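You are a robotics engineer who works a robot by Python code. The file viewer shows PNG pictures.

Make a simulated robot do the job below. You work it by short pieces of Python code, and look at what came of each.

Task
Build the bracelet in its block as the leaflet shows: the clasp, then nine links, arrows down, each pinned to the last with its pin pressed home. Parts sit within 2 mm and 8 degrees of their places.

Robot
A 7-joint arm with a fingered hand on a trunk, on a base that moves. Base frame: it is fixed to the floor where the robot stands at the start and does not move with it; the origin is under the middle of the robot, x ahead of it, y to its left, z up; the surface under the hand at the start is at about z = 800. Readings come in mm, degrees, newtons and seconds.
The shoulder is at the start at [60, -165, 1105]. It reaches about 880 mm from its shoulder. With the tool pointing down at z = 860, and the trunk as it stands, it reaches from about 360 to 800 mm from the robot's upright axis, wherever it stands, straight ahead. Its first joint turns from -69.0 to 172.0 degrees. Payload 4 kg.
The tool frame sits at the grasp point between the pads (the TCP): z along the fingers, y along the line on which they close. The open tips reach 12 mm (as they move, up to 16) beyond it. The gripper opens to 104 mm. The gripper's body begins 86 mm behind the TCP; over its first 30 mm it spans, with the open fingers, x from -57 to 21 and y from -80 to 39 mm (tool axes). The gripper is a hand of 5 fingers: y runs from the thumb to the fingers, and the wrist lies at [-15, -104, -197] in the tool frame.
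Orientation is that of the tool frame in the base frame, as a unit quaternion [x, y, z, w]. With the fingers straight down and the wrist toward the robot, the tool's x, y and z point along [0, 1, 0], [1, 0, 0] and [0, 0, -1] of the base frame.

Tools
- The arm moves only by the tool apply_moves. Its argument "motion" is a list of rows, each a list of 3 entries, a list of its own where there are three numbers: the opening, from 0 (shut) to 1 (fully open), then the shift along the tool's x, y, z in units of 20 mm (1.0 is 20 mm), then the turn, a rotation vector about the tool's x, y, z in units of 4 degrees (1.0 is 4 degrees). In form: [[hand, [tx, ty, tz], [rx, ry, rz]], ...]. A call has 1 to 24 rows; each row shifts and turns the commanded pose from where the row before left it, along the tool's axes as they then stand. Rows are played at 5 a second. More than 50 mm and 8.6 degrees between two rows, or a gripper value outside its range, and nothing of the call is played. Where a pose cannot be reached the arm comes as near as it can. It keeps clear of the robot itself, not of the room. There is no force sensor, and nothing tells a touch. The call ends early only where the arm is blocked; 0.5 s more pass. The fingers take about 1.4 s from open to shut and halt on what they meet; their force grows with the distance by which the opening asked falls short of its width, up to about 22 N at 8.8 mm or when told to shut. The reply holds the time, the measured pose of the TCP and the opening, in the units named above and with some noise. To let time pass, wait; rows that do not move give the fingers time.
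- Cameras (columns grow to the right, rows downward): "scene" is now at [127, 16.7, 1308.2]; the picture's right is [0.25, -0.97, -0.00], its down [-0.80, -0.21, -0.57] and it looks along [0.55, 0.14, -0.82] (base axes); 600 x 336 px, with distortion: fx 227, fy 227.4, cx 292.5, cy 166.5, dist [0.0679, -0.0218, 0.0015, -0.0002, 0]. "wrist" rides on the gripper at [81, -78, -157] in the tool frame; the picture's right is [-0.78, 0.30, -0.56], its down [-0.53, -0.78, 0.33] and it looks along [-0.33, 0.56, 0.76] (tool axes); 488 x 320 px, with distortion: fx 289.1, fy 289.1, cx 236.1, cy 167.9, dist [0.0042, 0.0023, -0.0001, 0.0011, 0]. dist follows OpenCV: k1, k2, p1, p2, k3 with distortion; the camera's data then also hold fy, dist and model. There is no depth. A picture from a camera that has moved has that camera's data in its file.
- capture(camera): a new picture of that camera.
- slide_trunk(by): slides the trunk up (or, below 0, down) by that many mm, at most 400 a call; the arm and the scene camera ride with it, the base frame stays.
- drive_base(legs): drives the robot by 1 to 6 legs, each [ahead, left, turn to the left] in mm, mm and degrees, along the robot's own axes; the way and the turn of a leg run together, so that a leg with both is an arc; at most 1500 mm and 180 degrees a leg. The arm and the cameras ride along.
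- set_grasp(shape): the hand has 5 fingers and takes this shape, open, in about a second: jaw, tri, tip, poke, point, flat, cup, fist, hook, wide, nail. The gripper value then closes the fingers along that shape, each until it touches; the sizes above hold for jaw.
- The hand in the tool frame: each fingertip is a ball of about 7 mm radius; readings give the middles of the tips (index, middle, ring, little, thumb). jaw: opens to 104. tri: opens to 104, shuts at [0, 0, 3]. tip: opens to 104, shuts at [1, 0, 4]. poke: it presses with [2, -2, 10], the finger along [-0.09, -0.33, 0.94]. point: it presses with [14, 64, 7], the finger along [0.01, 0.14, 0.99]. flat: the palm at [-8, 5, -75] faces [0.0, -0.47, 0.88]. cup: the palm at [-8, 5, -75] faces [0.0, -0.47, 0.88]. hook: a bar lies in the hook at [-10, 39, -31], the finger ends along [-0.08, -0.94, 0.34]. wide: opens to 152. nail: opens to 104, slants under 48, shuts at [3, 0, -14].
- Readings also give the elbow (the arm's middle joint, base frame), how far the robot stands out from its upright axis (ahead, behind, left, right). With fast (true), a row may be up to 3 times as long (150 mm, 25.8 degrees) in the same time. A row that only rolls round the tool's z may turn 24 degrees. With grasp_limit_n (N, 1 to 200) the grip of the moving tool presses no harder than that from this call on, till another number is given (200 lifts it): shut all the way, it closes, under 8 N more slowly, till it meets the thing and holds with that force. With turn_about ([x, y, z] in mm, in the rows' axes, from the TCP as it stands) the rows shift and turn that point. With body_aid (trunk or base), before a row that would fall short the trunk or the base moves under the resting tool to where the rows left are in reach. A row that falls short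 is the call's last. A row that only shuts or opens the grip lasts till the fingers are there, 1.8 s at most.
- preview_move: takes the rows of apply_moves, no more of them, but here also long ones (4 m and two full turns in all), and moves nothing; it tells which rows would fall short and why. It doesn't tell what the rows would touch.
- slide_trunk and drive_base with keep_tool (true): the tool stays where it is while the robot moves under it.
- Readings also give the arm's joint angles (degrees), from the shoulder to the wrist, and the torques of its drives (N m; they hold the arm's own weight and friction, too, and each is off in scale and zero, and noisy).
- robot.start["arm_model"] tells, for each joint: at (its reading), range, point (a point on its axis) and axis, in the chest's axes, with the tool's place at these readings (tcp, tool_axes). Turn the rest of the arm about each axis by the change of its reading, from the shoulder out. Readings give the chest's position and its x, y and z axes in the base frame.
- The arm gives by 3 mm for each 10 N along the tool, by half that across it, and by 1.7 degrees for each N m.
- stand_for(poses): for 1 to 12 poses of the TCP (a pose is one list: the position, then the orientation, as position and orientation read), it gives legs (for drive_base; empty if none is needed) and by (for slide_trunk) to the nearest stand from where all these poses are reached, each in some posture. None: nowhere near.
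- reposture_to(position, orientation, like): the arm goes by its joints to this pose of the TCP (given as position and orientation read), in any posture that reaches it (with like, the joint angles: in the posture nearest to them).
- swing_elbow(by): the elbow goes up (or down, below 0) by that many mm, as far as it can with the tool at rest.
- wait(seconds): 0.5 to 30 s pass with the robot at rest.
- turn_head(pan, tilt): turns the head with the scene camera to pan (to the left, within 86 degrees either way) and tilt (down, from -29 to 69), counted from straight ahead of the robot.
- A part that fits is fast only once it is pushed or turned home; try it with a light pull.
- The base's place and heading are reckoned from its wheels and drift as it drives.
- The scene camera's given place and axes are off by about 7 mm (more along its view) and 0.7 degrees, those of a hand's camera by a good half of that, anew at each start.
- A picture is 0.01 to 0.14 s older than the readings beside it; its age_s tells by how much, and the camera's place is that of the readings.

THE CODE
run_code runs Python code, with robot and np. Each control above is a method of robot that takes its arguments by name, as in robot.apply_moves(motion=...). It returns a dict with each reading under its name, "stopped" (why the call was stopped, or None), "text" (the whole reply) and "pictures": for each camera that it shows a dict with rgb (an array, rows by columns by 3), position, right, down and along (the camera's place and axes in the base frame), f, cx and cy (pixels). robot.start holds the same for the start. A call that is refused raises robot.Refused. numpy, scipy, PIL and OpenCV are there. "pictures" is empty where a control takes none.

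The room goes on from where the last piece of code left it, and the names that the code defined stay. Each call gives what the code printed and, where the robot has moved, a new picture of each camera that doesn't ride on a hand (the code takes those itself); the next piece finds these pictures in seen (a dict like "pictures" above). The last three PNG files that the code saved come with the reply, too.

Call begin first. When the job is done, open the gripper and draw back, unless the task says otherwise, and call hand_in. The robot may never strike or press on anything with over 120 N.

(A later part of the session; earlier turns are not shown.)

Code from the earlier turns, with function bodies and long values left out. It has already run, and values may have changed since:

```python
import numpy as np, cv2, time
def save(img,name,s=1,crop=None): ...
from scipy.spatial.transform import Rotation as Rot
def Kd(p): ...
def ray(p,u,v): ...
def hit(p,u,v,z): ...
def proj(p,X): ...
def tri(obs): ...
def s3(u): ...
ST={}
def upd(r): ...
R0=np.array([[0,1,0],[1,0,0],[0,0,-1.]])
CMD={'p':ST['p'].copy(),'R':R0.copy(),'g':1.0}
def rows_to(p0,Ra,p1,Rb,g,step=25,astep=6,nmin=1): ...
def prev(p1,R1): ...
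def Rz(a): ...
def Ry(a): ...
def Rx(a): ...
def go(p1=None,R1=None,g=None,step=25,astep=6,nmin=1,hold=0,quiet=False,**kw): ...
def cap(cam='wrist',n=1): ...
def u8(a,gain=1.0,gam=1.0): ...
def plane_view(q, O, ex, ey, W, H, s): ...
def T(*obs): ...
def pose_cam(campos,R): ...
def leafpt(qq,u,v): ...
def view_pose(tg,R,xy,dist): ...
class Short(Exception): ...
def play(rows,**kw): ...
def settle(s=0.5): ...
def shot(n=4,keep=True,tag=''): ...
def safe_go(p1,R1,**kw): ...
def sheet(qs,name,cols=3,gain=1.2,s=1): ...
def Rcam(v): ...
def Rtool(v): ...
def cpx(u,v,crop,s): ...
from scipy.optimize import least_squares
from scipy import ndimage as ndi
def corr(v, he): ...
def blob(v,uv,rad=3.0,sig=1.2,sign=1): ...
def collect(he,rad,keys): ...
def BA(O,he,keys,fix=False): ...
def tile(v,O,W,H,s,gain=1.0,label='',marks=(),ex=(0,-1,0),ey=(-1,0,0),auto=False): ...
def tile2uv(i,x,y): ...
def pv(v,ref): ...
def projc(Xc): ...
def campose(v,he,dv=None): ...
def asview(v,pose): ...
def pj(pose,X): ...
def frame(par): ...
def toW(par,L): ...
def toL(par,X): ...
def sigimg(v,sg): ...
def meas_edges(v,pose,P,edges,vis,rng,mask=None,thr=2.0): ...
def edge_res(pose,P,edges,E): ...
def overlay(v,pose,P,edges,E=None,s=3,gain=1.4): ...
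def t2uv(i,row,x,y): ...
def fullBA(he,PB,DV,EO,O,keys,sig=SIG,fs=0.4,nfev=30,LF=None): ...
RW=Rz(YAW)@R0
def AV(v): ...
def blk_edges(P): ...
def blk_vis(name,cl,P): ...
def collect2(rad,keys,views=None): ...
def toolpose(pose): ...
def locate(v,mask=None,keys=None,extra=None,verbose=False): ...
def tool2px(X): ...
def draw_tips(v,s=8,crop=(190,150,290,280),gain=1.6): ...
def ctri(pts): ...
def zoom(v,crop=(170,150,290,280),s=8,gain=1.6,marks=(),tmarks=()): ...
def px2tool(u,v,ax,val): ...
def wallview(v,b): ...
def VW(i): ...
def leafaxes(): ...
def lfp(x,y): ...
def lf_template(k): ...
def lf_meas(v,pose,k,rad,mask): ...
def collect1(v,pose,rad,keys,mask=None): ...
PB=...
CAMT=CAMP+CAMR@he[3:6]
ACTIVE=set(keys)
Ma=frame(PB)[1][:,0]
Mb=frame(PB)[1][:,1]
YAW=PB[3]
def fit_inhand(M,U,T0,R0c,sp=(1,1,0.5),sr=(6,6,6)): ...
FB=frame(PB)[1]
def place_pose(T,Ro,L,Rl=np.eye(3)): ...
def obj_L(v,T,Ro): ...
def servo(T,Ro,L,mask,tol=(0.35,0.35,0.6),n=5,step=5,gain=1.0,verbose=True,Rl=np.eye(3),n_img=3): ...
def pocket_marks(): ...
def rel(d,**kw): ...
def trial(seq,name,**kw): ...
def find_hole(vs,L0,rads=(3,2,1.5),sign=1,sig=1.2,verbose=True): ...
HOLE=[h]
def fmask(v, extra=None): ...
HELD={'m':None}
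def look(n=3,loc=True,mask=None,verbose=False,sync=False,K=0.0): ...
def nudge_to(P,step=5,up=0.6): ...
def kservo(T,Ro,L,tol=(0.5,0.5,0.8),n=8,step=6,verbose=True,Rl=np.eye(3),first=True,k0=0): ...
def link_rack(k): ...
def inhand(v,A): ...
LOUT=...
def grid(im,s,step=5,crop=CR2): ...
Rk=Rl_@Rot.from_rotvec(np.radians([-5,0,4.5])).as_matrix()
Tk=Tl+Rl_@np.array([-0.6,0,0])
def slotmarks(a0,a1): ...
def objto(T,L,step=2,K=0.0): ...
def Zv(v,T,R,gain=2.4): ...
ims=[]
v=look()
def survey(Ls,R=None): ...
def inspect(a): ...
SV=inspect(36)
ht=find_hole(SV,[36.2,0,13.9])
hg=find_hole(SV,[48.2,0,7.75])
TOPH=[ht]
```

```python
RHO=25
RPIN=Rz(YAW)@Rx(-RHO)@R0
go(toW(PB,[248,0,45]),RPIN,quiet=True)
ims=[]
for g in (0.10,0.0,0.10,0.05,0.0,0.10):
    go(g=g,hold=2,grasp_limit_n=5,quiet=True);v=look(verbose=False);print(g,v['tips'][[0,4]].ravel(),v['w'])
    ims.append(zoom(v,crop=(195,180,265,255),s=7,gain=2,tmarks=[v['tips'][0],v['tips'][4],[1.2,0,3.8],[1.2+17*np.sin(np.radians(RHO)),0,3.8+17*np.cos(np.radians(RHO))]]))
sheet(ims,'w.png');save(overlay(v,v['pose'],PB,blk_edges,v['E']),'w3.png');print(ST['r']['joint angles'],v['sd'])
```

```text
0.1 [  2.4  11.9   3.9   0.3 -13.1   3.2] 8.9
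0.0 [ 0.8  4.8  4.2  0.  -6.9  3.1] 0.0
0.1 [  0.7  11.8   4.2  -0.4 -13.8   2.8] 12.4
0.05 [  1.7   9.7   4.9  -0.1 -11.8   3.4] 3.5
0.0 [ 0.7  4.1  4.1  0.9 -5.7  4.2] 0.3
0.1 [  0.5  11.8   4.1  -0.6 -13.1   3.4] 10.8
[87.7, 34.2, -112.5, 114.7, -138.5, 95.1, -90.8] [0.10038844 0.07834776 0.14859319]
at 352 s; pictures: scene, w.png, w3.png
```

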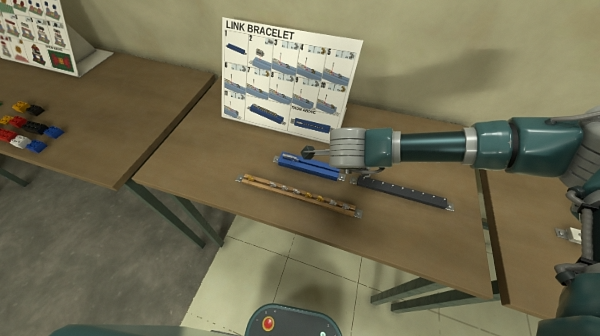

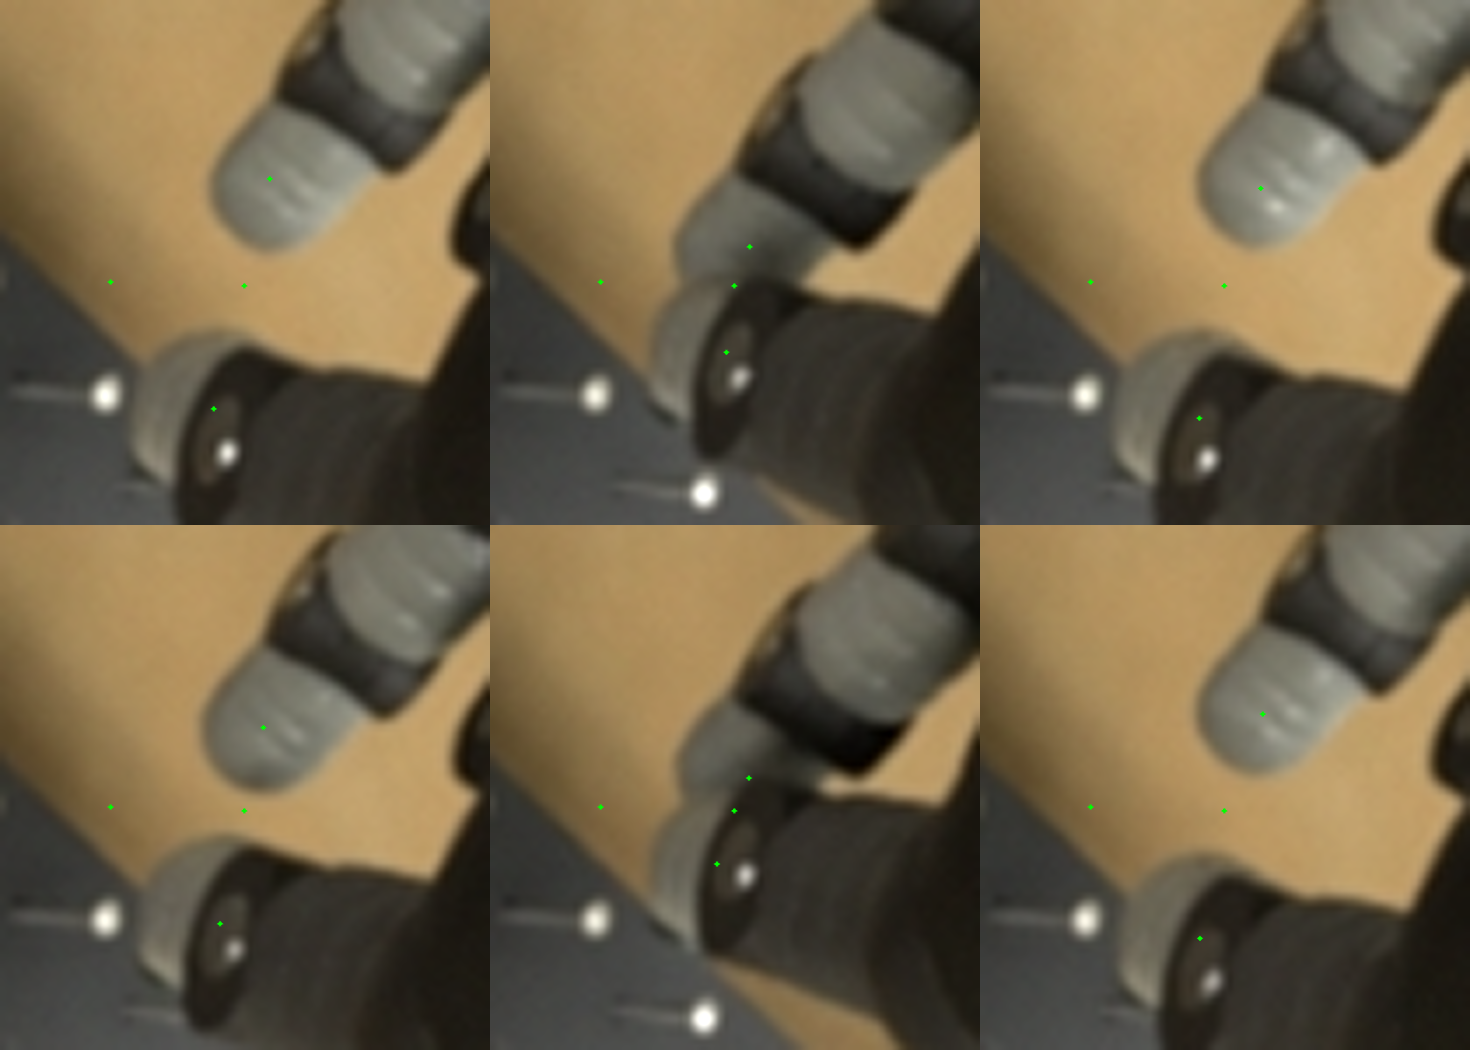

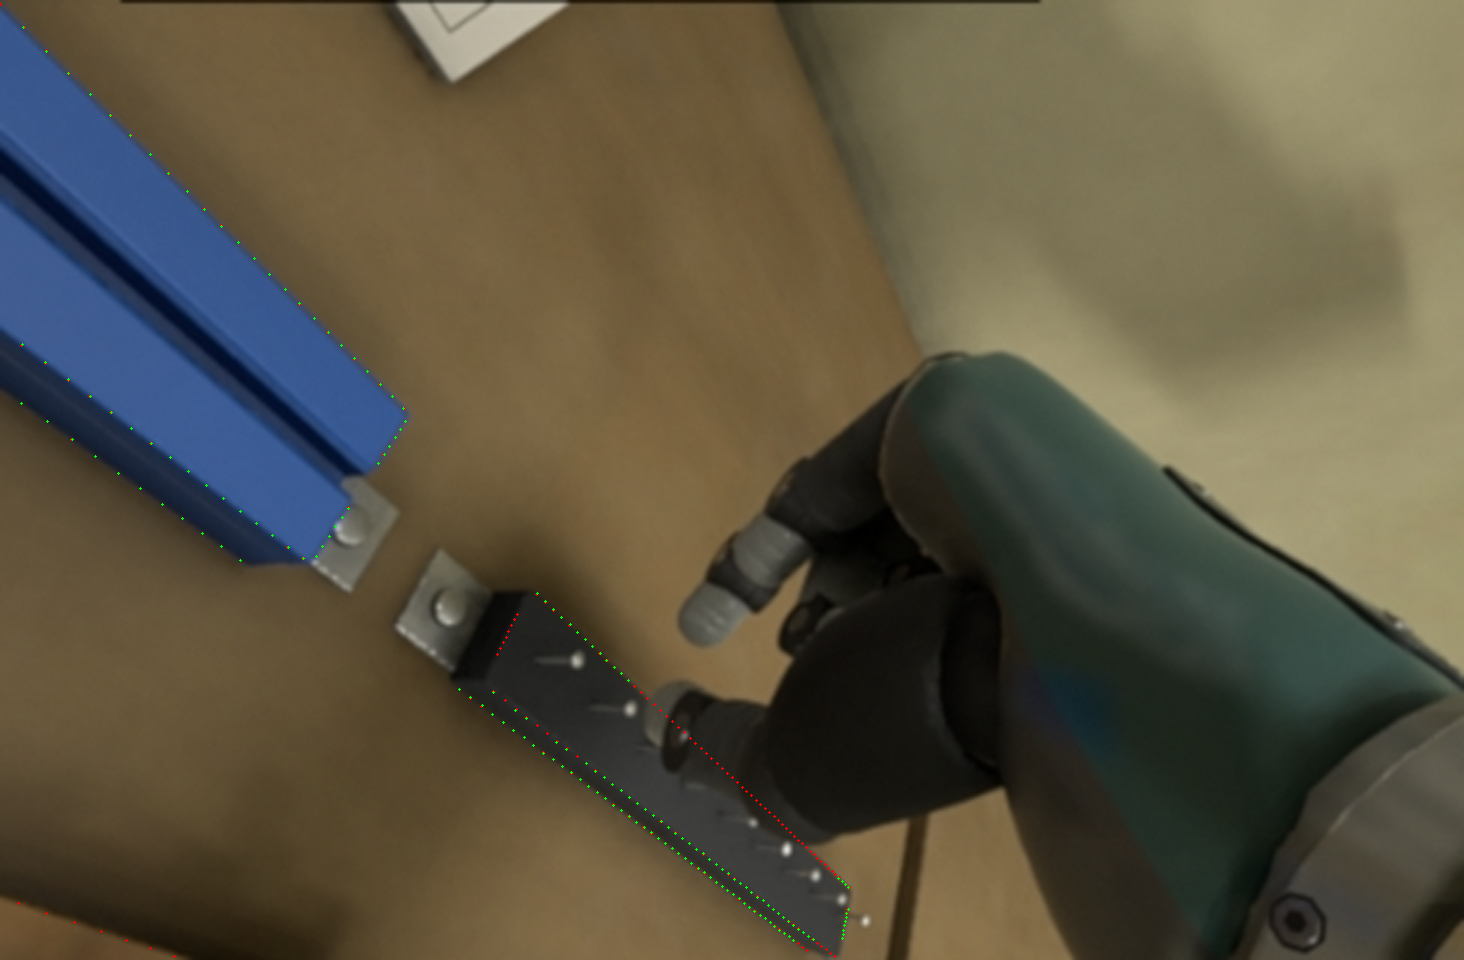

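```python
BALLP=np.array([0.6,-0.4,3.8]);RO_P=RPIN.T@FB
def pin_rack(k): return np.array([247.75+25.96*k,-0.45,6.5])
k=0;A=pin_rack(k);ACTIVE.discard(('pin',k))
v=kservo(BALLP,RO_P,A+[0,0,12],tol=(0.8,0.8,1.5),n=3)
v=kservo(BALLP,RO_P,A+[0,0,-3.5],tol=(0.3,0.45,0.5),k0=1,n=15)
CP=(195,185,260,245)
def pinmarks(A): return [toW(PB,A+[0,0,-z]) for z in (0,14.6,22)]
v0=look(n=8)
save(zoom(v0,crop=CP,s=16,gain=2.5,marks=pinmarks(A),tmarks=[BALLP]),'w.png')
```

```text
servo [[-1.02, 0.26, 0.72], [0.1, 0.41, 0.18]] rot [-0.  -0.1 -0.1] sd [0.1  0.07 0.13]
 servo [[-0.3, -0.83, 0.6], [-0.28, -0.78, 0.63], [0.46, 0.23, -0.01], [-0.32, -0.36, -0.56], [0.15, -0.72, -0.41], [-1.15, 0.32, -0.71], [-0.06, 0.46, -0.21], [-0.1, 0.42, -0.22]] rot [-0.1 -0.1 -0.1] sd [0.11 0.08 0.13]
at 364 s; pictures: scene, w.png
```

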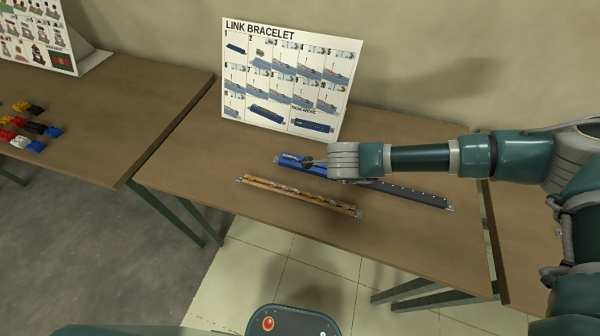

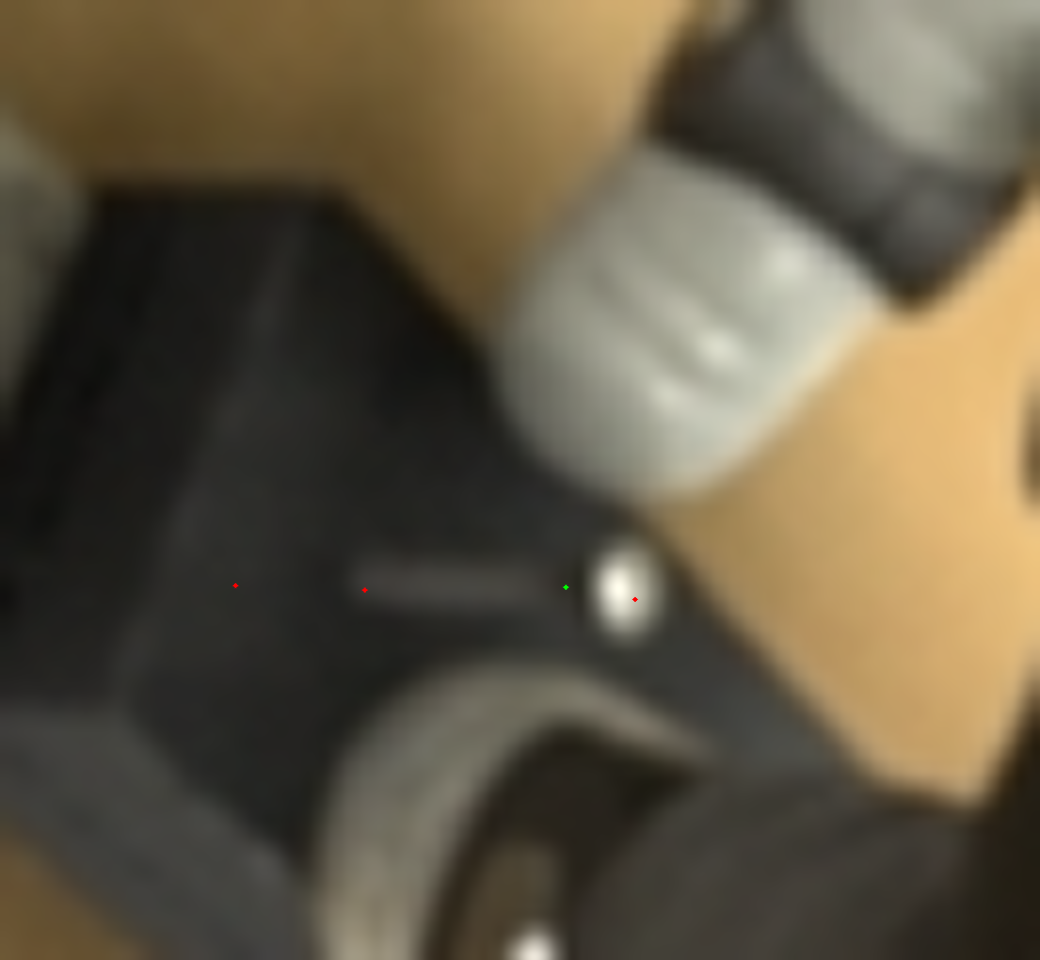

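```python
Tp,Rp=inhand(v0,A)
def pinline(T,R,zs=(0,10,14,18,22)): return [T+R@np.array([0,0,-z]) for z in zs]
go(g=0.0,hold=2,grasp_limit_n=5,quiet=True);v1=look(n=6);print(v1['L']-v0['L'],v1['tips'][[0,4]].ravel(),v1['w'])
rel([0,0,5],step=2.5);v2=look(n=6);print(v2['L']-v0['L'],v2['tips'][[0,4]].ravel(),v2['w'])
rel([0,0,7],step=2.5);v3=look(n=6);print(v3['L']-v0['L'],v3['tips'][[0,4]].ravel(),v3['w'])
rel([0,0,20],step=5);v4=look(n=6);print(v4['tips'][[0,4]].ravel(),v4['w'])
sheet([zoom(x,crop=CP,s=11,gain=2.5,tmarks=pinline(Tp,Rp)) for x in (v1,v2,v3,v4)],'w.png',cols=2)
```

```text
[-0.07072887  0.17030036  0.02438035] [ 2.3  4.8  5.2  0.3 -9.   2.6] 0.2
[0.1591553  0.06464802 5.33601925] [ 1.1  5.5  3.9  0.3 -9.   2.6] 0.2
[ 0.17609252 -0.93308704 11.91119705] [ 1.1  5.5  3.9  0.3 -9.   2.6] 0.2
[ 1.1  5.5  3.9  0.1 -8.1  2.1] 0.2
at 371 s; pictures: scene, w.png
```

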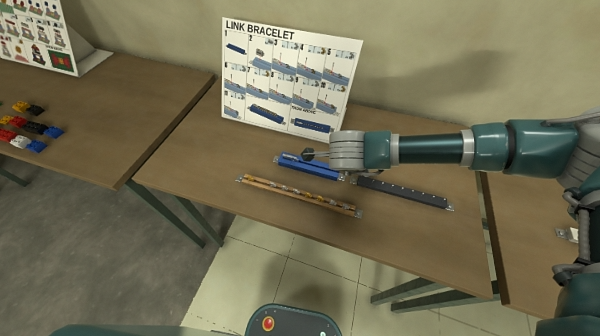

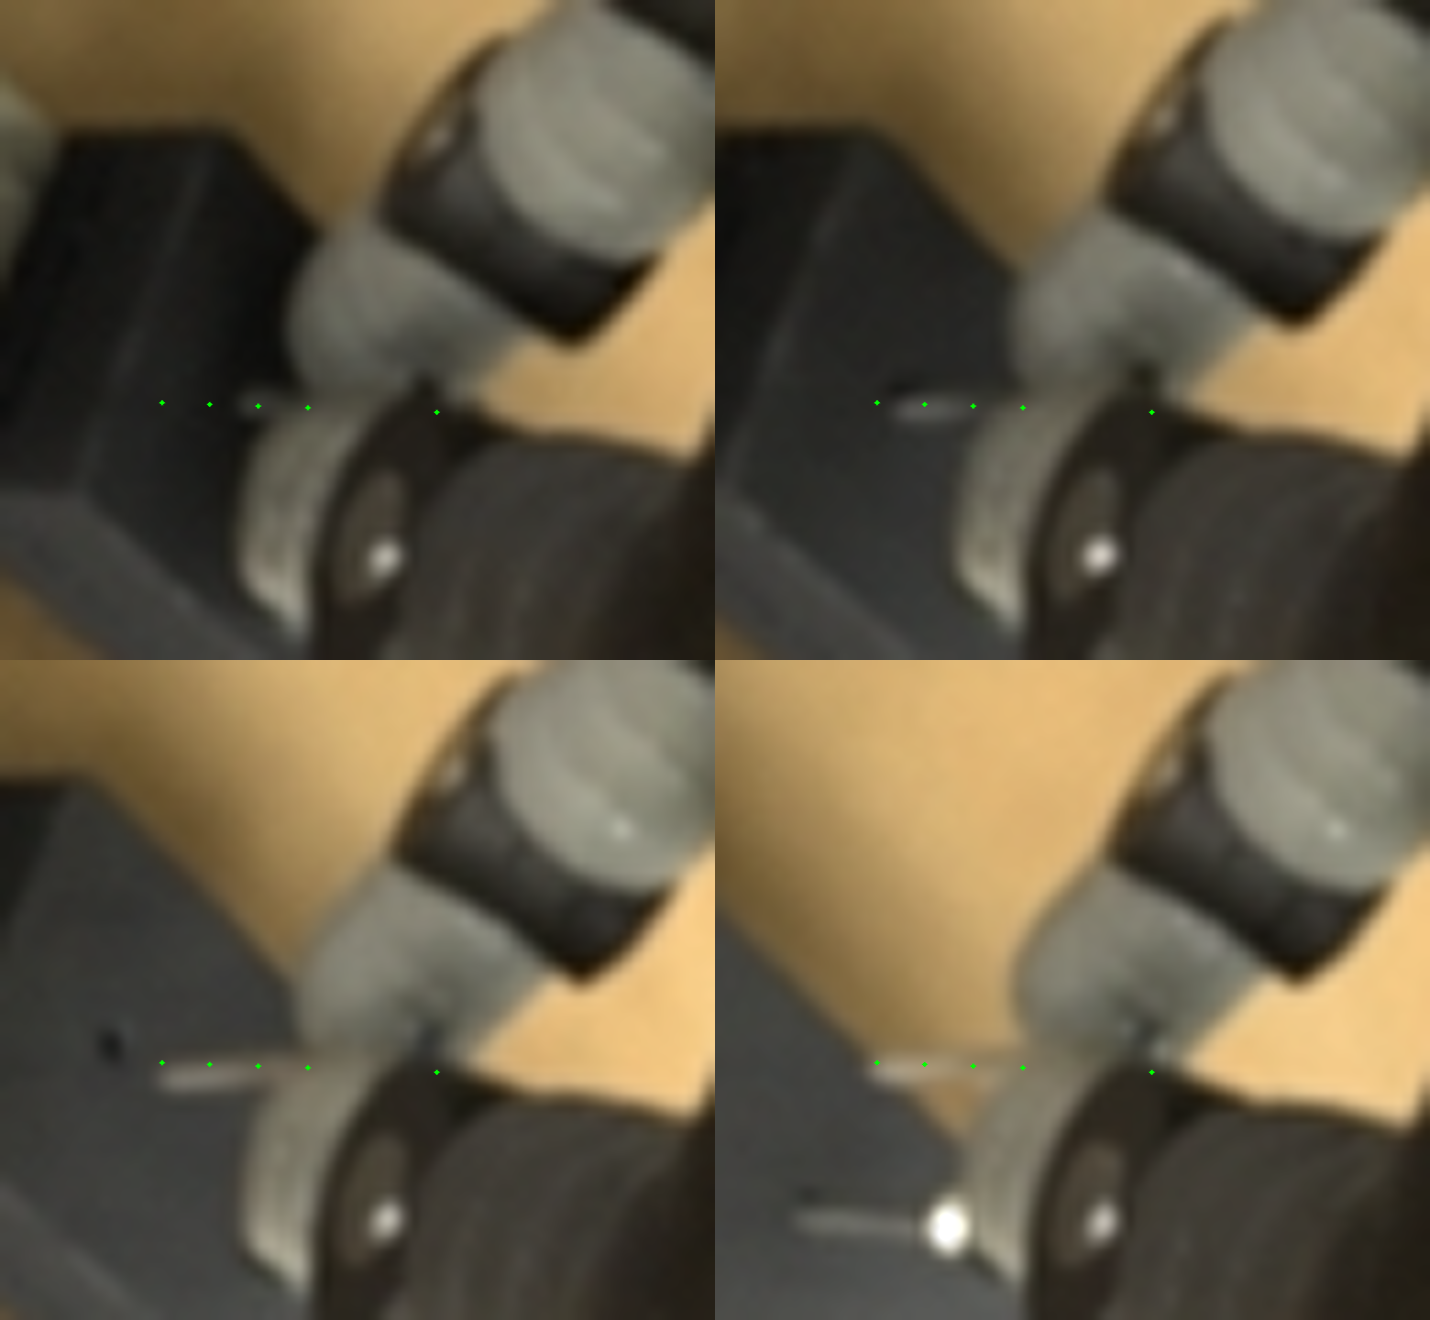

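```python
hmP=np.zeros((320,488),np.uint8);cv2.fillPoly(hmP,[np.array([[200,212],[230,212],[230,232],[200,232]])],1);HELD['m']=hmP
Ttip=Tp+Rp@np.array([0,0,-22.])
P_,R_=place_pose(Ttip,Rp,[100,0,30]);go(P_,R_,step=20,quiet=True)
P_,R_=place_pose(Ttip,Rp,[90,-18,9]);go(P_,R_,step=10,quiet=True);va=look(n=10,K=0.7)
robot.wait(seconds=2);vb=look(n=10)
rel([3,22,0],step=8);vc=look(n=10)
CT=(200,205,245,235)
sheet([zoom(x,crop=CT,s=16,gain=2.5,tmarks=pinline(Tp,Rp,(0,22))) for x in (v4,va,vb,vc)],'w.png',cols=2)
```

```text
at 378 s; pictures: scene, w.png
```

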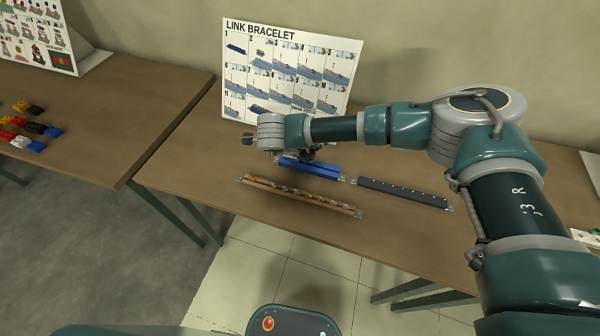

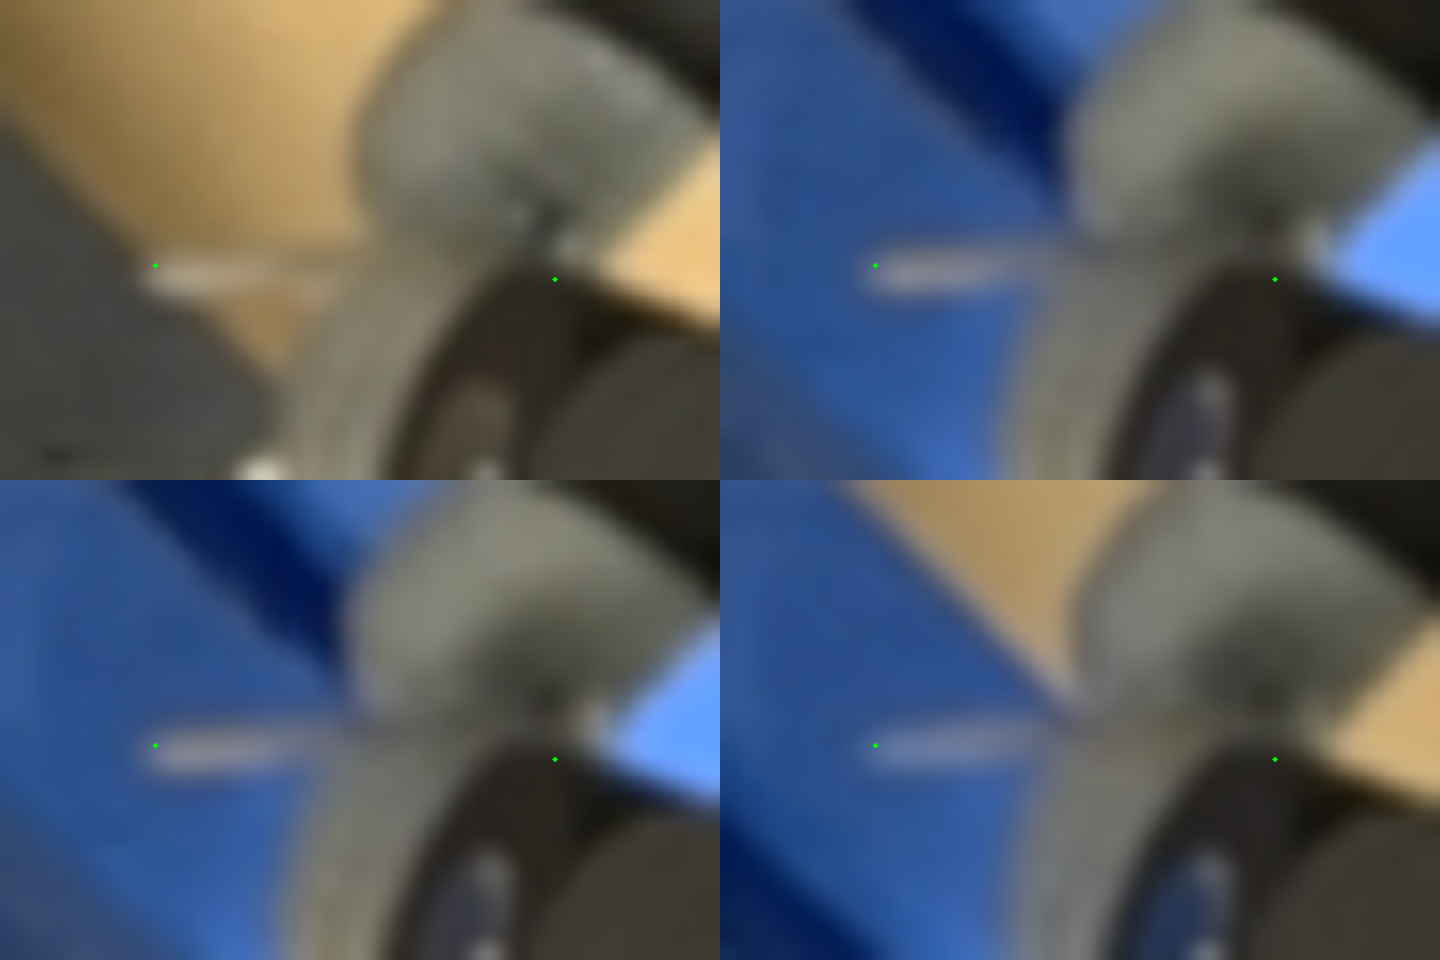

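```python
def pin_meas(v,x0=211.0,x1=218.5,yc=221.5,ch=None,plot=False):
    a=v['rgb'].astype(np.float32);im=a[...,0]-0.25*a[...,2] if ch is None else ch(a)
    xs=np.arange(x0,x1+.01,0.5);m=0;c=yc
    for it in range(3):
        ys=[];ws=[]
        for x in xs:
            t=np.arange(-4,4.01,0.2);y=c+m*(x-x0)+t
            pr=ndi.map_coordinates(im,[y,np.full_like(y,x)],order=3)
            bg=np.interp(t,[-3.6,3.6],[pr[:4].mean(),pr[-4:].mean()]);d=np.clip(pr-bg,0,None);d=np.clip(d-0.15*d.max(),0,0.5*d.max())
            ys.append((d*y).sum()/(d.sum()+1e-9));ws.append((pr-bg).max())
        m,c=np.polyfit(xs-x0,ys,1,w=np.sqrt(np.clip(ws,1e-3,None)))
    x=np.arange(x0-7,x0+3,0.1);pr=np.mean([ndi.map_coordinates(im,[c+m*(x-x0)+o,x],order=3) for o in(-0.5,0,0.5)],0)
    lo=pr[:15].mean();hi=pr[-25:].mean();i=np.where(pr<(lo+hi)/2)[0];xe=x[i[i<len(x)-20].max()]
    return np.array([xe,c+m*(xe-x0),m,np.mean(ws)])
for x in (va,vb,vc): print(pin_meas(x).round(3))
print(tool2px(pinline(Tp,Rp,(0,18,22))))
def pin_pose(pm,Tp,Rp,Lp=21.8,endoff=0.6):
    # tip keeps its height in the hand; tilt is about the a axis
    uv=np.array([pm[0]+endoff,pm[1]+endoff*pm[2]])
    def res(x):
        R=Rp@Rot.from_rotvec(np.radians([x[3],x[4],0])).as_matrix();T=Tp+Rp@np.array([x[0],x[1],-Lp+x[2]])
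        u=tool2px([T,T+R@np.array([0,0,8.])]);sl=(u[1,1]-u[0,1])/(u[1,0]-u[0,0])
        pinch=Rp.T@(T+R@np.array([0,0,Lp-3.5])-Tp)
        return np.concatenate([(u[0]-uv)/[0.25,0.1],[(sl-pm[2])/0.02,x[2]/0.4,x[4]/2.0,x[3]/8,pinch[0]/0.4,(pinch[1]-0.8)/1.0]])
    s=least_squares(res,np.zeros(5));x=s.x
    print(' pin fit',x.round(2),'sd',np.sqrt(np.diag(np.linalg.inv(s.jac.T@s.jac))).round(2))
    return Tp+Rp@np.array([x[0],x[1],-Lp+x[2]]),Rp@Rot.from_rotvec(np.radians([x[3],x[4],0])).as_matrix()
pm=np.mean([pin_meas(x) for x in (va,vb,vc)],0);Tt,Rt_=pin_pose(pm,Tp,Rp)
H=TOPH[0].copy();H[2]=13.9
rel([0,0,15],step=8)
v=kservo(Tt,Rt_,H+[0,0,6],tol=(0.6,0.6,1),n=4,step=10);v=look(n=8);print(ST['r']['joint angles'])
def Zp(v,T,R,H,s=16,gain=2.0,crop=(192,205,237,240)): return zoom(v,crop=crop,s=s,gain=gain,tmarks=[T,T+R@np.array([0,0,8.])],marks=[toW(PB,H)])
save(Zp(v,Tt,Rt_,H,s=24),'w.png');save(overlay(v,v['pose'],PB,blk_edges,v['E']),'w3.png')
```

```text
[208.8   221.769  -0.094  26.344]
[208.8   221.742  -0.092  26.703]
[209.    221.376  -0.078  19.61 ]
[[234.1651739  221.93589642]
 [213.52166709 221.22139464]
 [209.19425777 221.07187341]]
 pin fit [ 0.19 -0.31  0.05 -5.71 -0.65] sd [0.42 0.24 0.35 1.31 1.41]
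 servo [[0.45, 0.57, -1.06], [-0.56, -0.92, -0.47], [-0.32, 0.1, 0.2]] rot [ 0.3  0.1 -0.2] sd [0.08 0.06 0.11]
[82.9, -0.9, -108.2, 86.4, -135.3, 101.6, -85.6]
at 384 s; pictures: scene, w.png, w3.png
```

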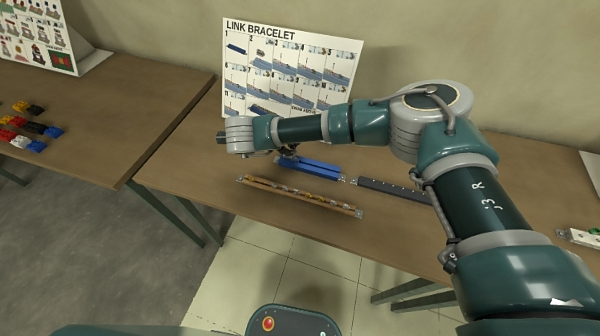

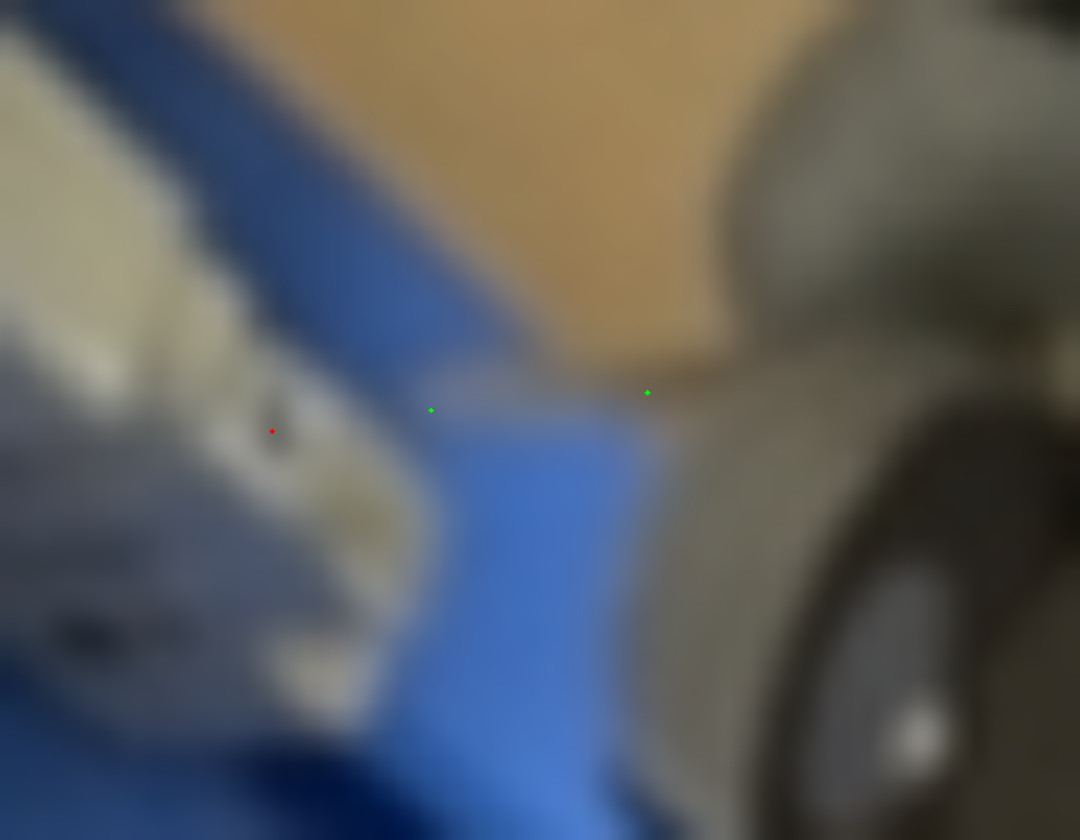

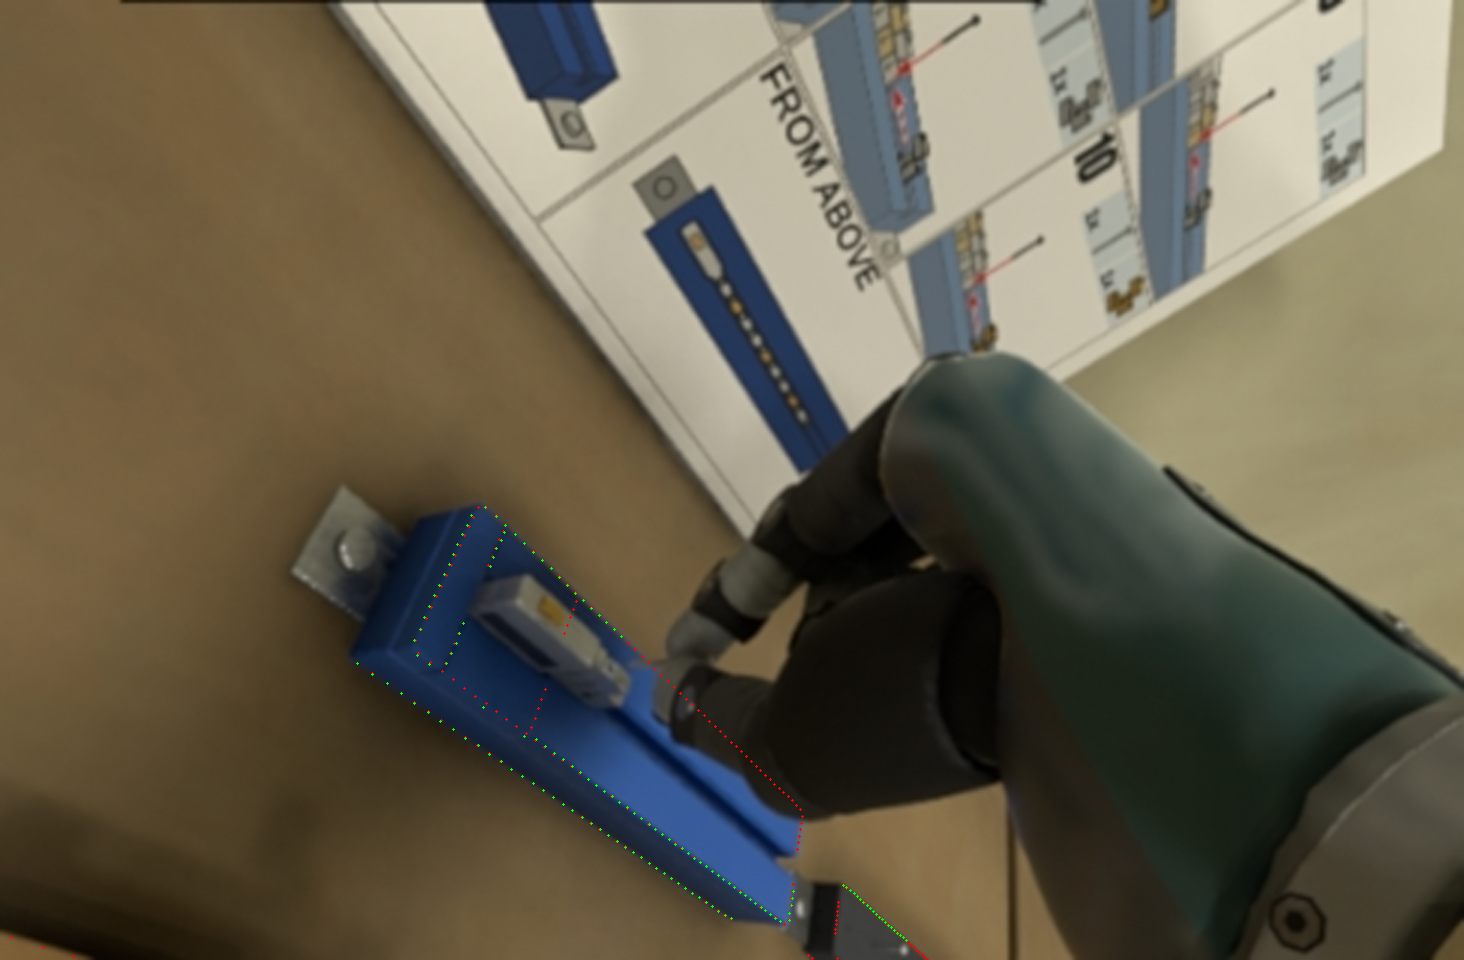

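```python
def tip_y(v,xs=(210.5,211,211.5,212),yc=221.4):
    a=v['rgb'].astype(np.float32);im=(a[...,0]+1)/(a[...,2]+10);out=[]
    for x in xs:
        y=yc+np.arange(-3.2,3.21,0.2);pr=ndi.map_coordinates(im,[y,np.full_like(y,x)],order=3)
        bg=np.linspace(pr[:3].mean(),pr[-3:].mean(),len(y));d=np.clip(pr-bg,0,None);d=np.clip(d-0.15*d.max(),0,0.5*d.max());out.append((d*y).sum()/d.sum())
    return np.mean(out)
print([round(tip_y(x),2) for x in (va,vb,vc,v)],tool2px(Tt+Rt_@np.array([0,0,1.6])), blob(v,pj(v['pose'],toW(PB,H)),2,sig=1.0),pj(v['pose'],toW(PB,H)))
v=kservo(Tt,Rt_,H+[0,0,2.0],tol=(0.3,0.3,0.9),n=15,first=False,k0=2);v=look(n=8)
print(obj_L(v,Tt,Rt_)[0]-H)
save(Zp(v,Tt,Rt_,H,s=24,gain=2.5),'w.png')
```

```text
[np.float64(221.44), np.float64(221.44), np.float64(221.23), np.float64(220.86)] [211.22340524 221.43668145] (np.float64(202.95), np.float64(222.35), np.float32(0.07094317)) [202.8267804  222.45860551]
 servo [[-0.73, -0.17, 0.54], [0.44, -0.06, 1.22], [-0.3, 0.69, 0.31], [-0.09, 0.57, 0.4], [-0.15, 0.52, 0.41], [0.88, -0.43, 0.2], [0.86, -0.11, 0.29], [0.41, -0.33, 0.86], [0.02, 0.4, -0.09], [-0.64, -0.05, 0.03], [-0.6, -0.02, 0.07], [-0.94, -0.28, -0.4], [0.36, -0.11, 0.87], [0.33, -0.13, 0.8], [0.33, -0.15, 0.86]] rot [ 0.2  0.1 -0.2] sd [0.08 0.06 0.11]
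[ 0.33290807 -0.14456572  2.8050583 ]
at 401 s; pictures: scene, w.png
```

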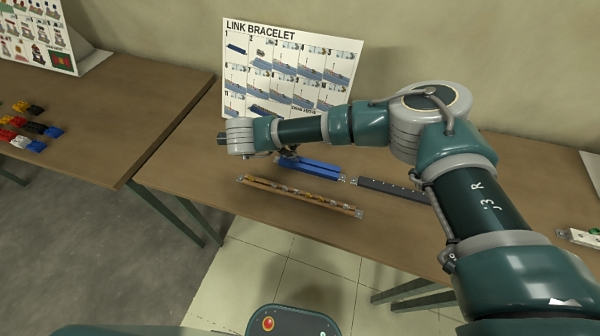

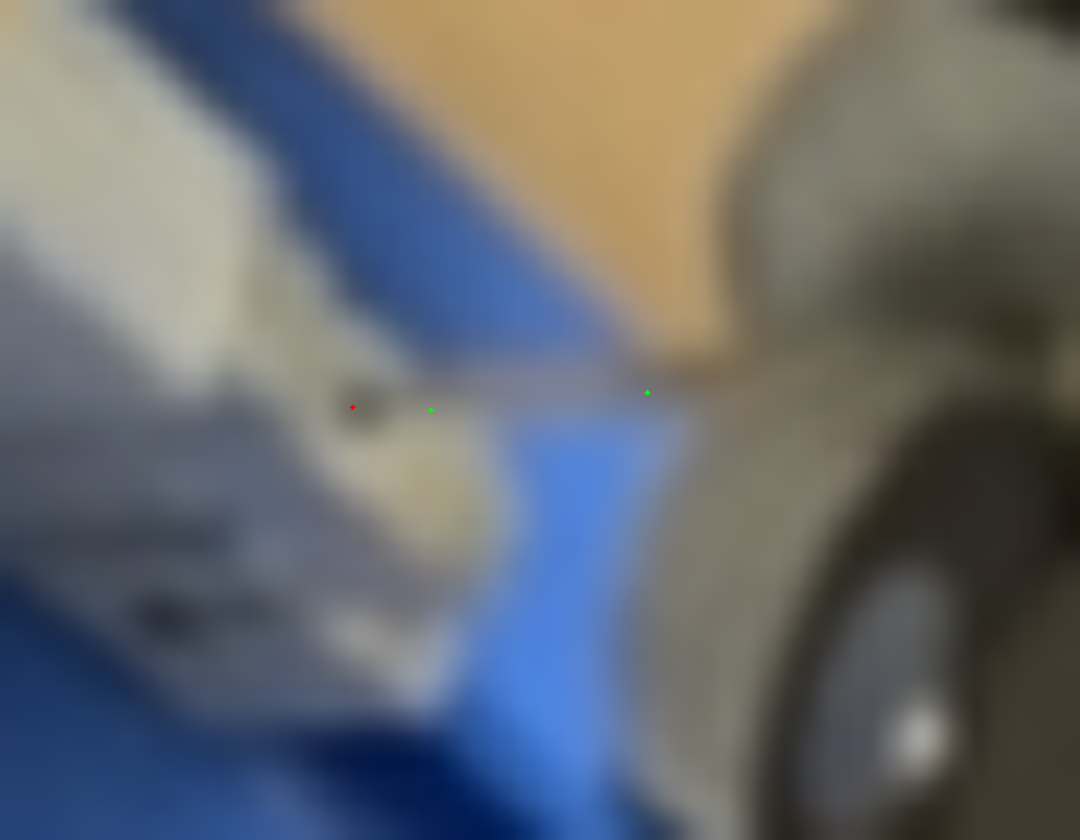

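```python
def perp_dir(v,T):
    d=v['Rt']@(T-CAMT);d[2]=0;d/=np.linalg.norm(d);return v['Rt'].T@np.array([-d[1],d[0],0])
pd=perp_dir(v,Tt);dy=(tool2px(Tt+pd)-tool2px(Tt));print(dy)
Tt=Tt+pd*(-0.45/dy[1])
vh=v
v=objto(Tt,H+[0,0,-2.5],step=10);print(obj_L(v,Tt,Rt_)[0]-H,v['tips'][[0,4]].ravel());v=look(n=8)
sheet([Zp(x,Tt,Rt_,H,s=16,gain=2.5) for x in (vh,v)],'w.png',cols=2)
```

```text
[-0.09457828 -1.3826967 ]
[ 0.62612219  0.17682721 -2.3200094 ] [ 2.8  5.   4.   0.  -6.4  1.3]
at 403 s; pictures: scene, w.png
```

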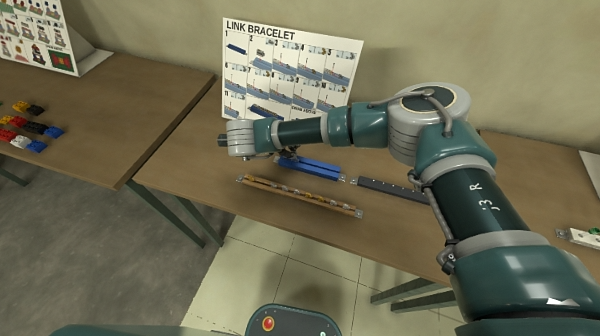

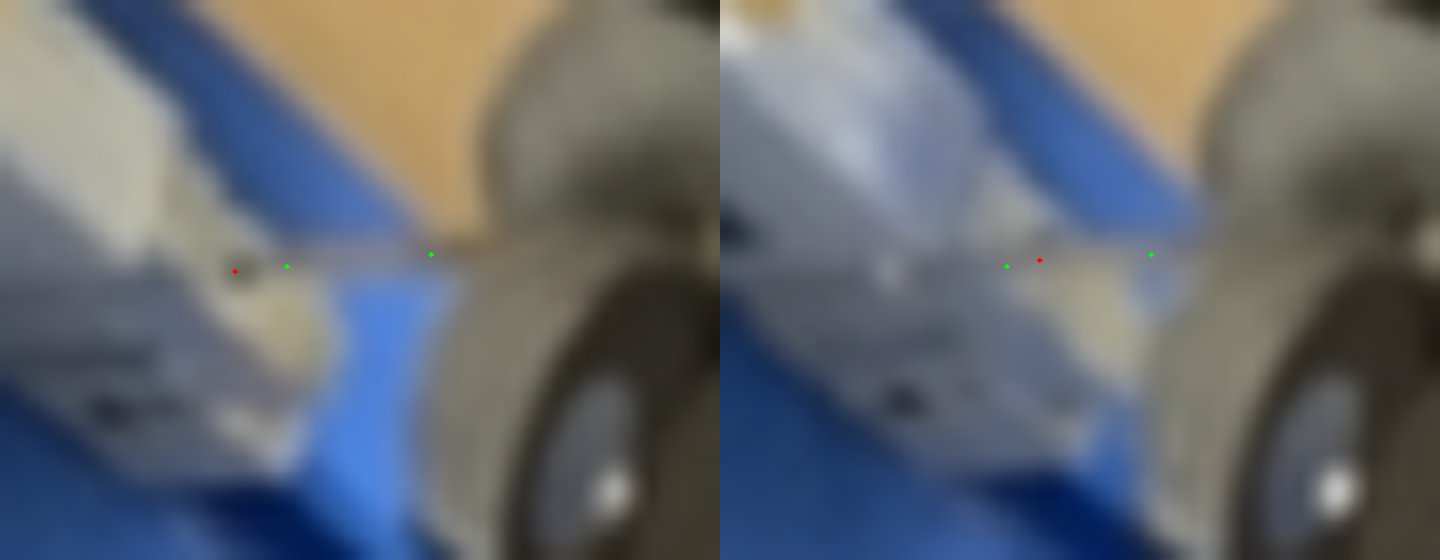

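```python
v_a=v
v=objto(Tt,H+[0,0,-5.5],step=1.5);print(obj_L(v,Tt,Rt_)[0]-H,v['tips'][[0,4]].ravel(),v['tq']);v=look(n=8)
sheet([Zp(x,Tt,Rt_,H,s=10,gain=3,crop=(200,195,255,250)) for x in (vh,v_a,v)],'w.png',cols=3)
```

```text
[-0.16387013  0.75494112 -5.6850115 ] [ 3.3  1.3  3.4  0.1 -5.6  2.9] [20.6, -0.41, 7.22, 0.29, -0.65, 0.41, 0.31]
at 406 s; pictures: scene, w.png
```

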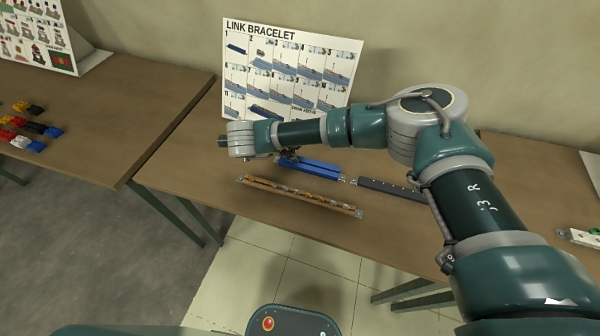

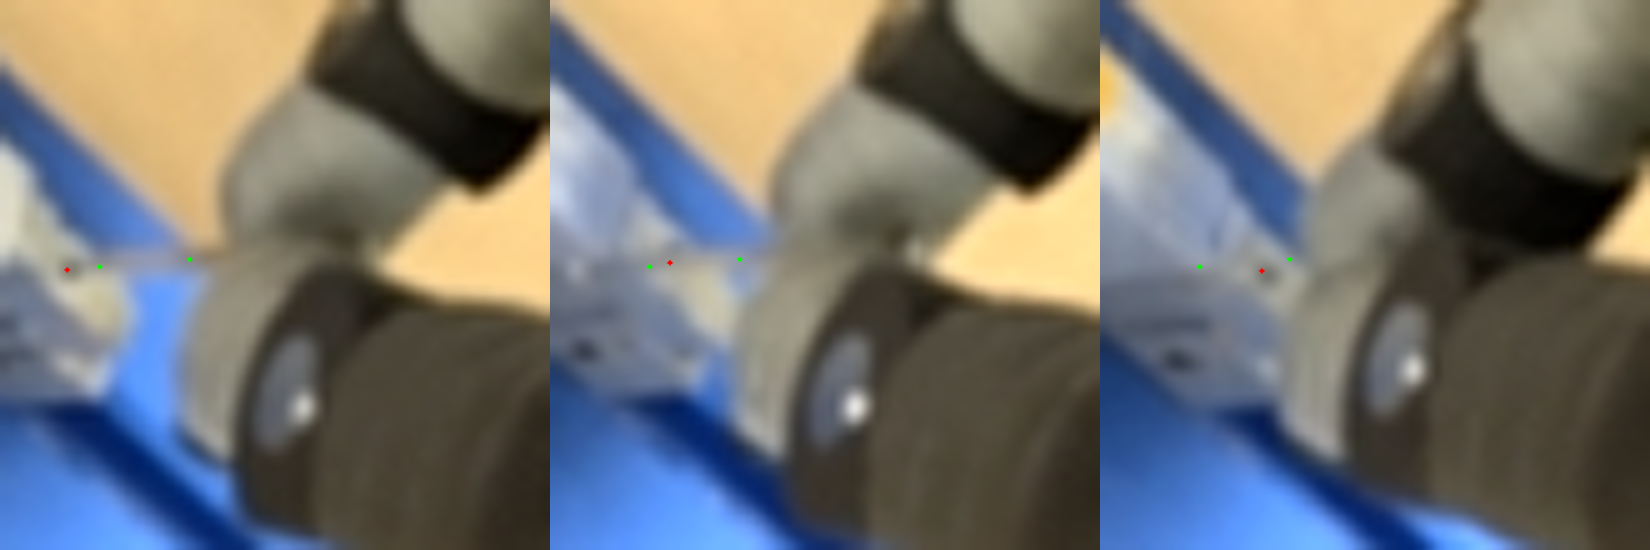

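```python
save(u8(v['rgb'],1.6),'w.png',3);save(u8(v_a['rgb'],1.6),'w2.png',3)
d=np.abs(v['rgb']-v_a['rgb']).mean(2)
s=cap('scene',6);save(u8(s['rgb'],1.2),'s.png',5,crop=(180,90,480,260))
```

```text
at 409 s; pictures: w.png, w2.png, s.png
```

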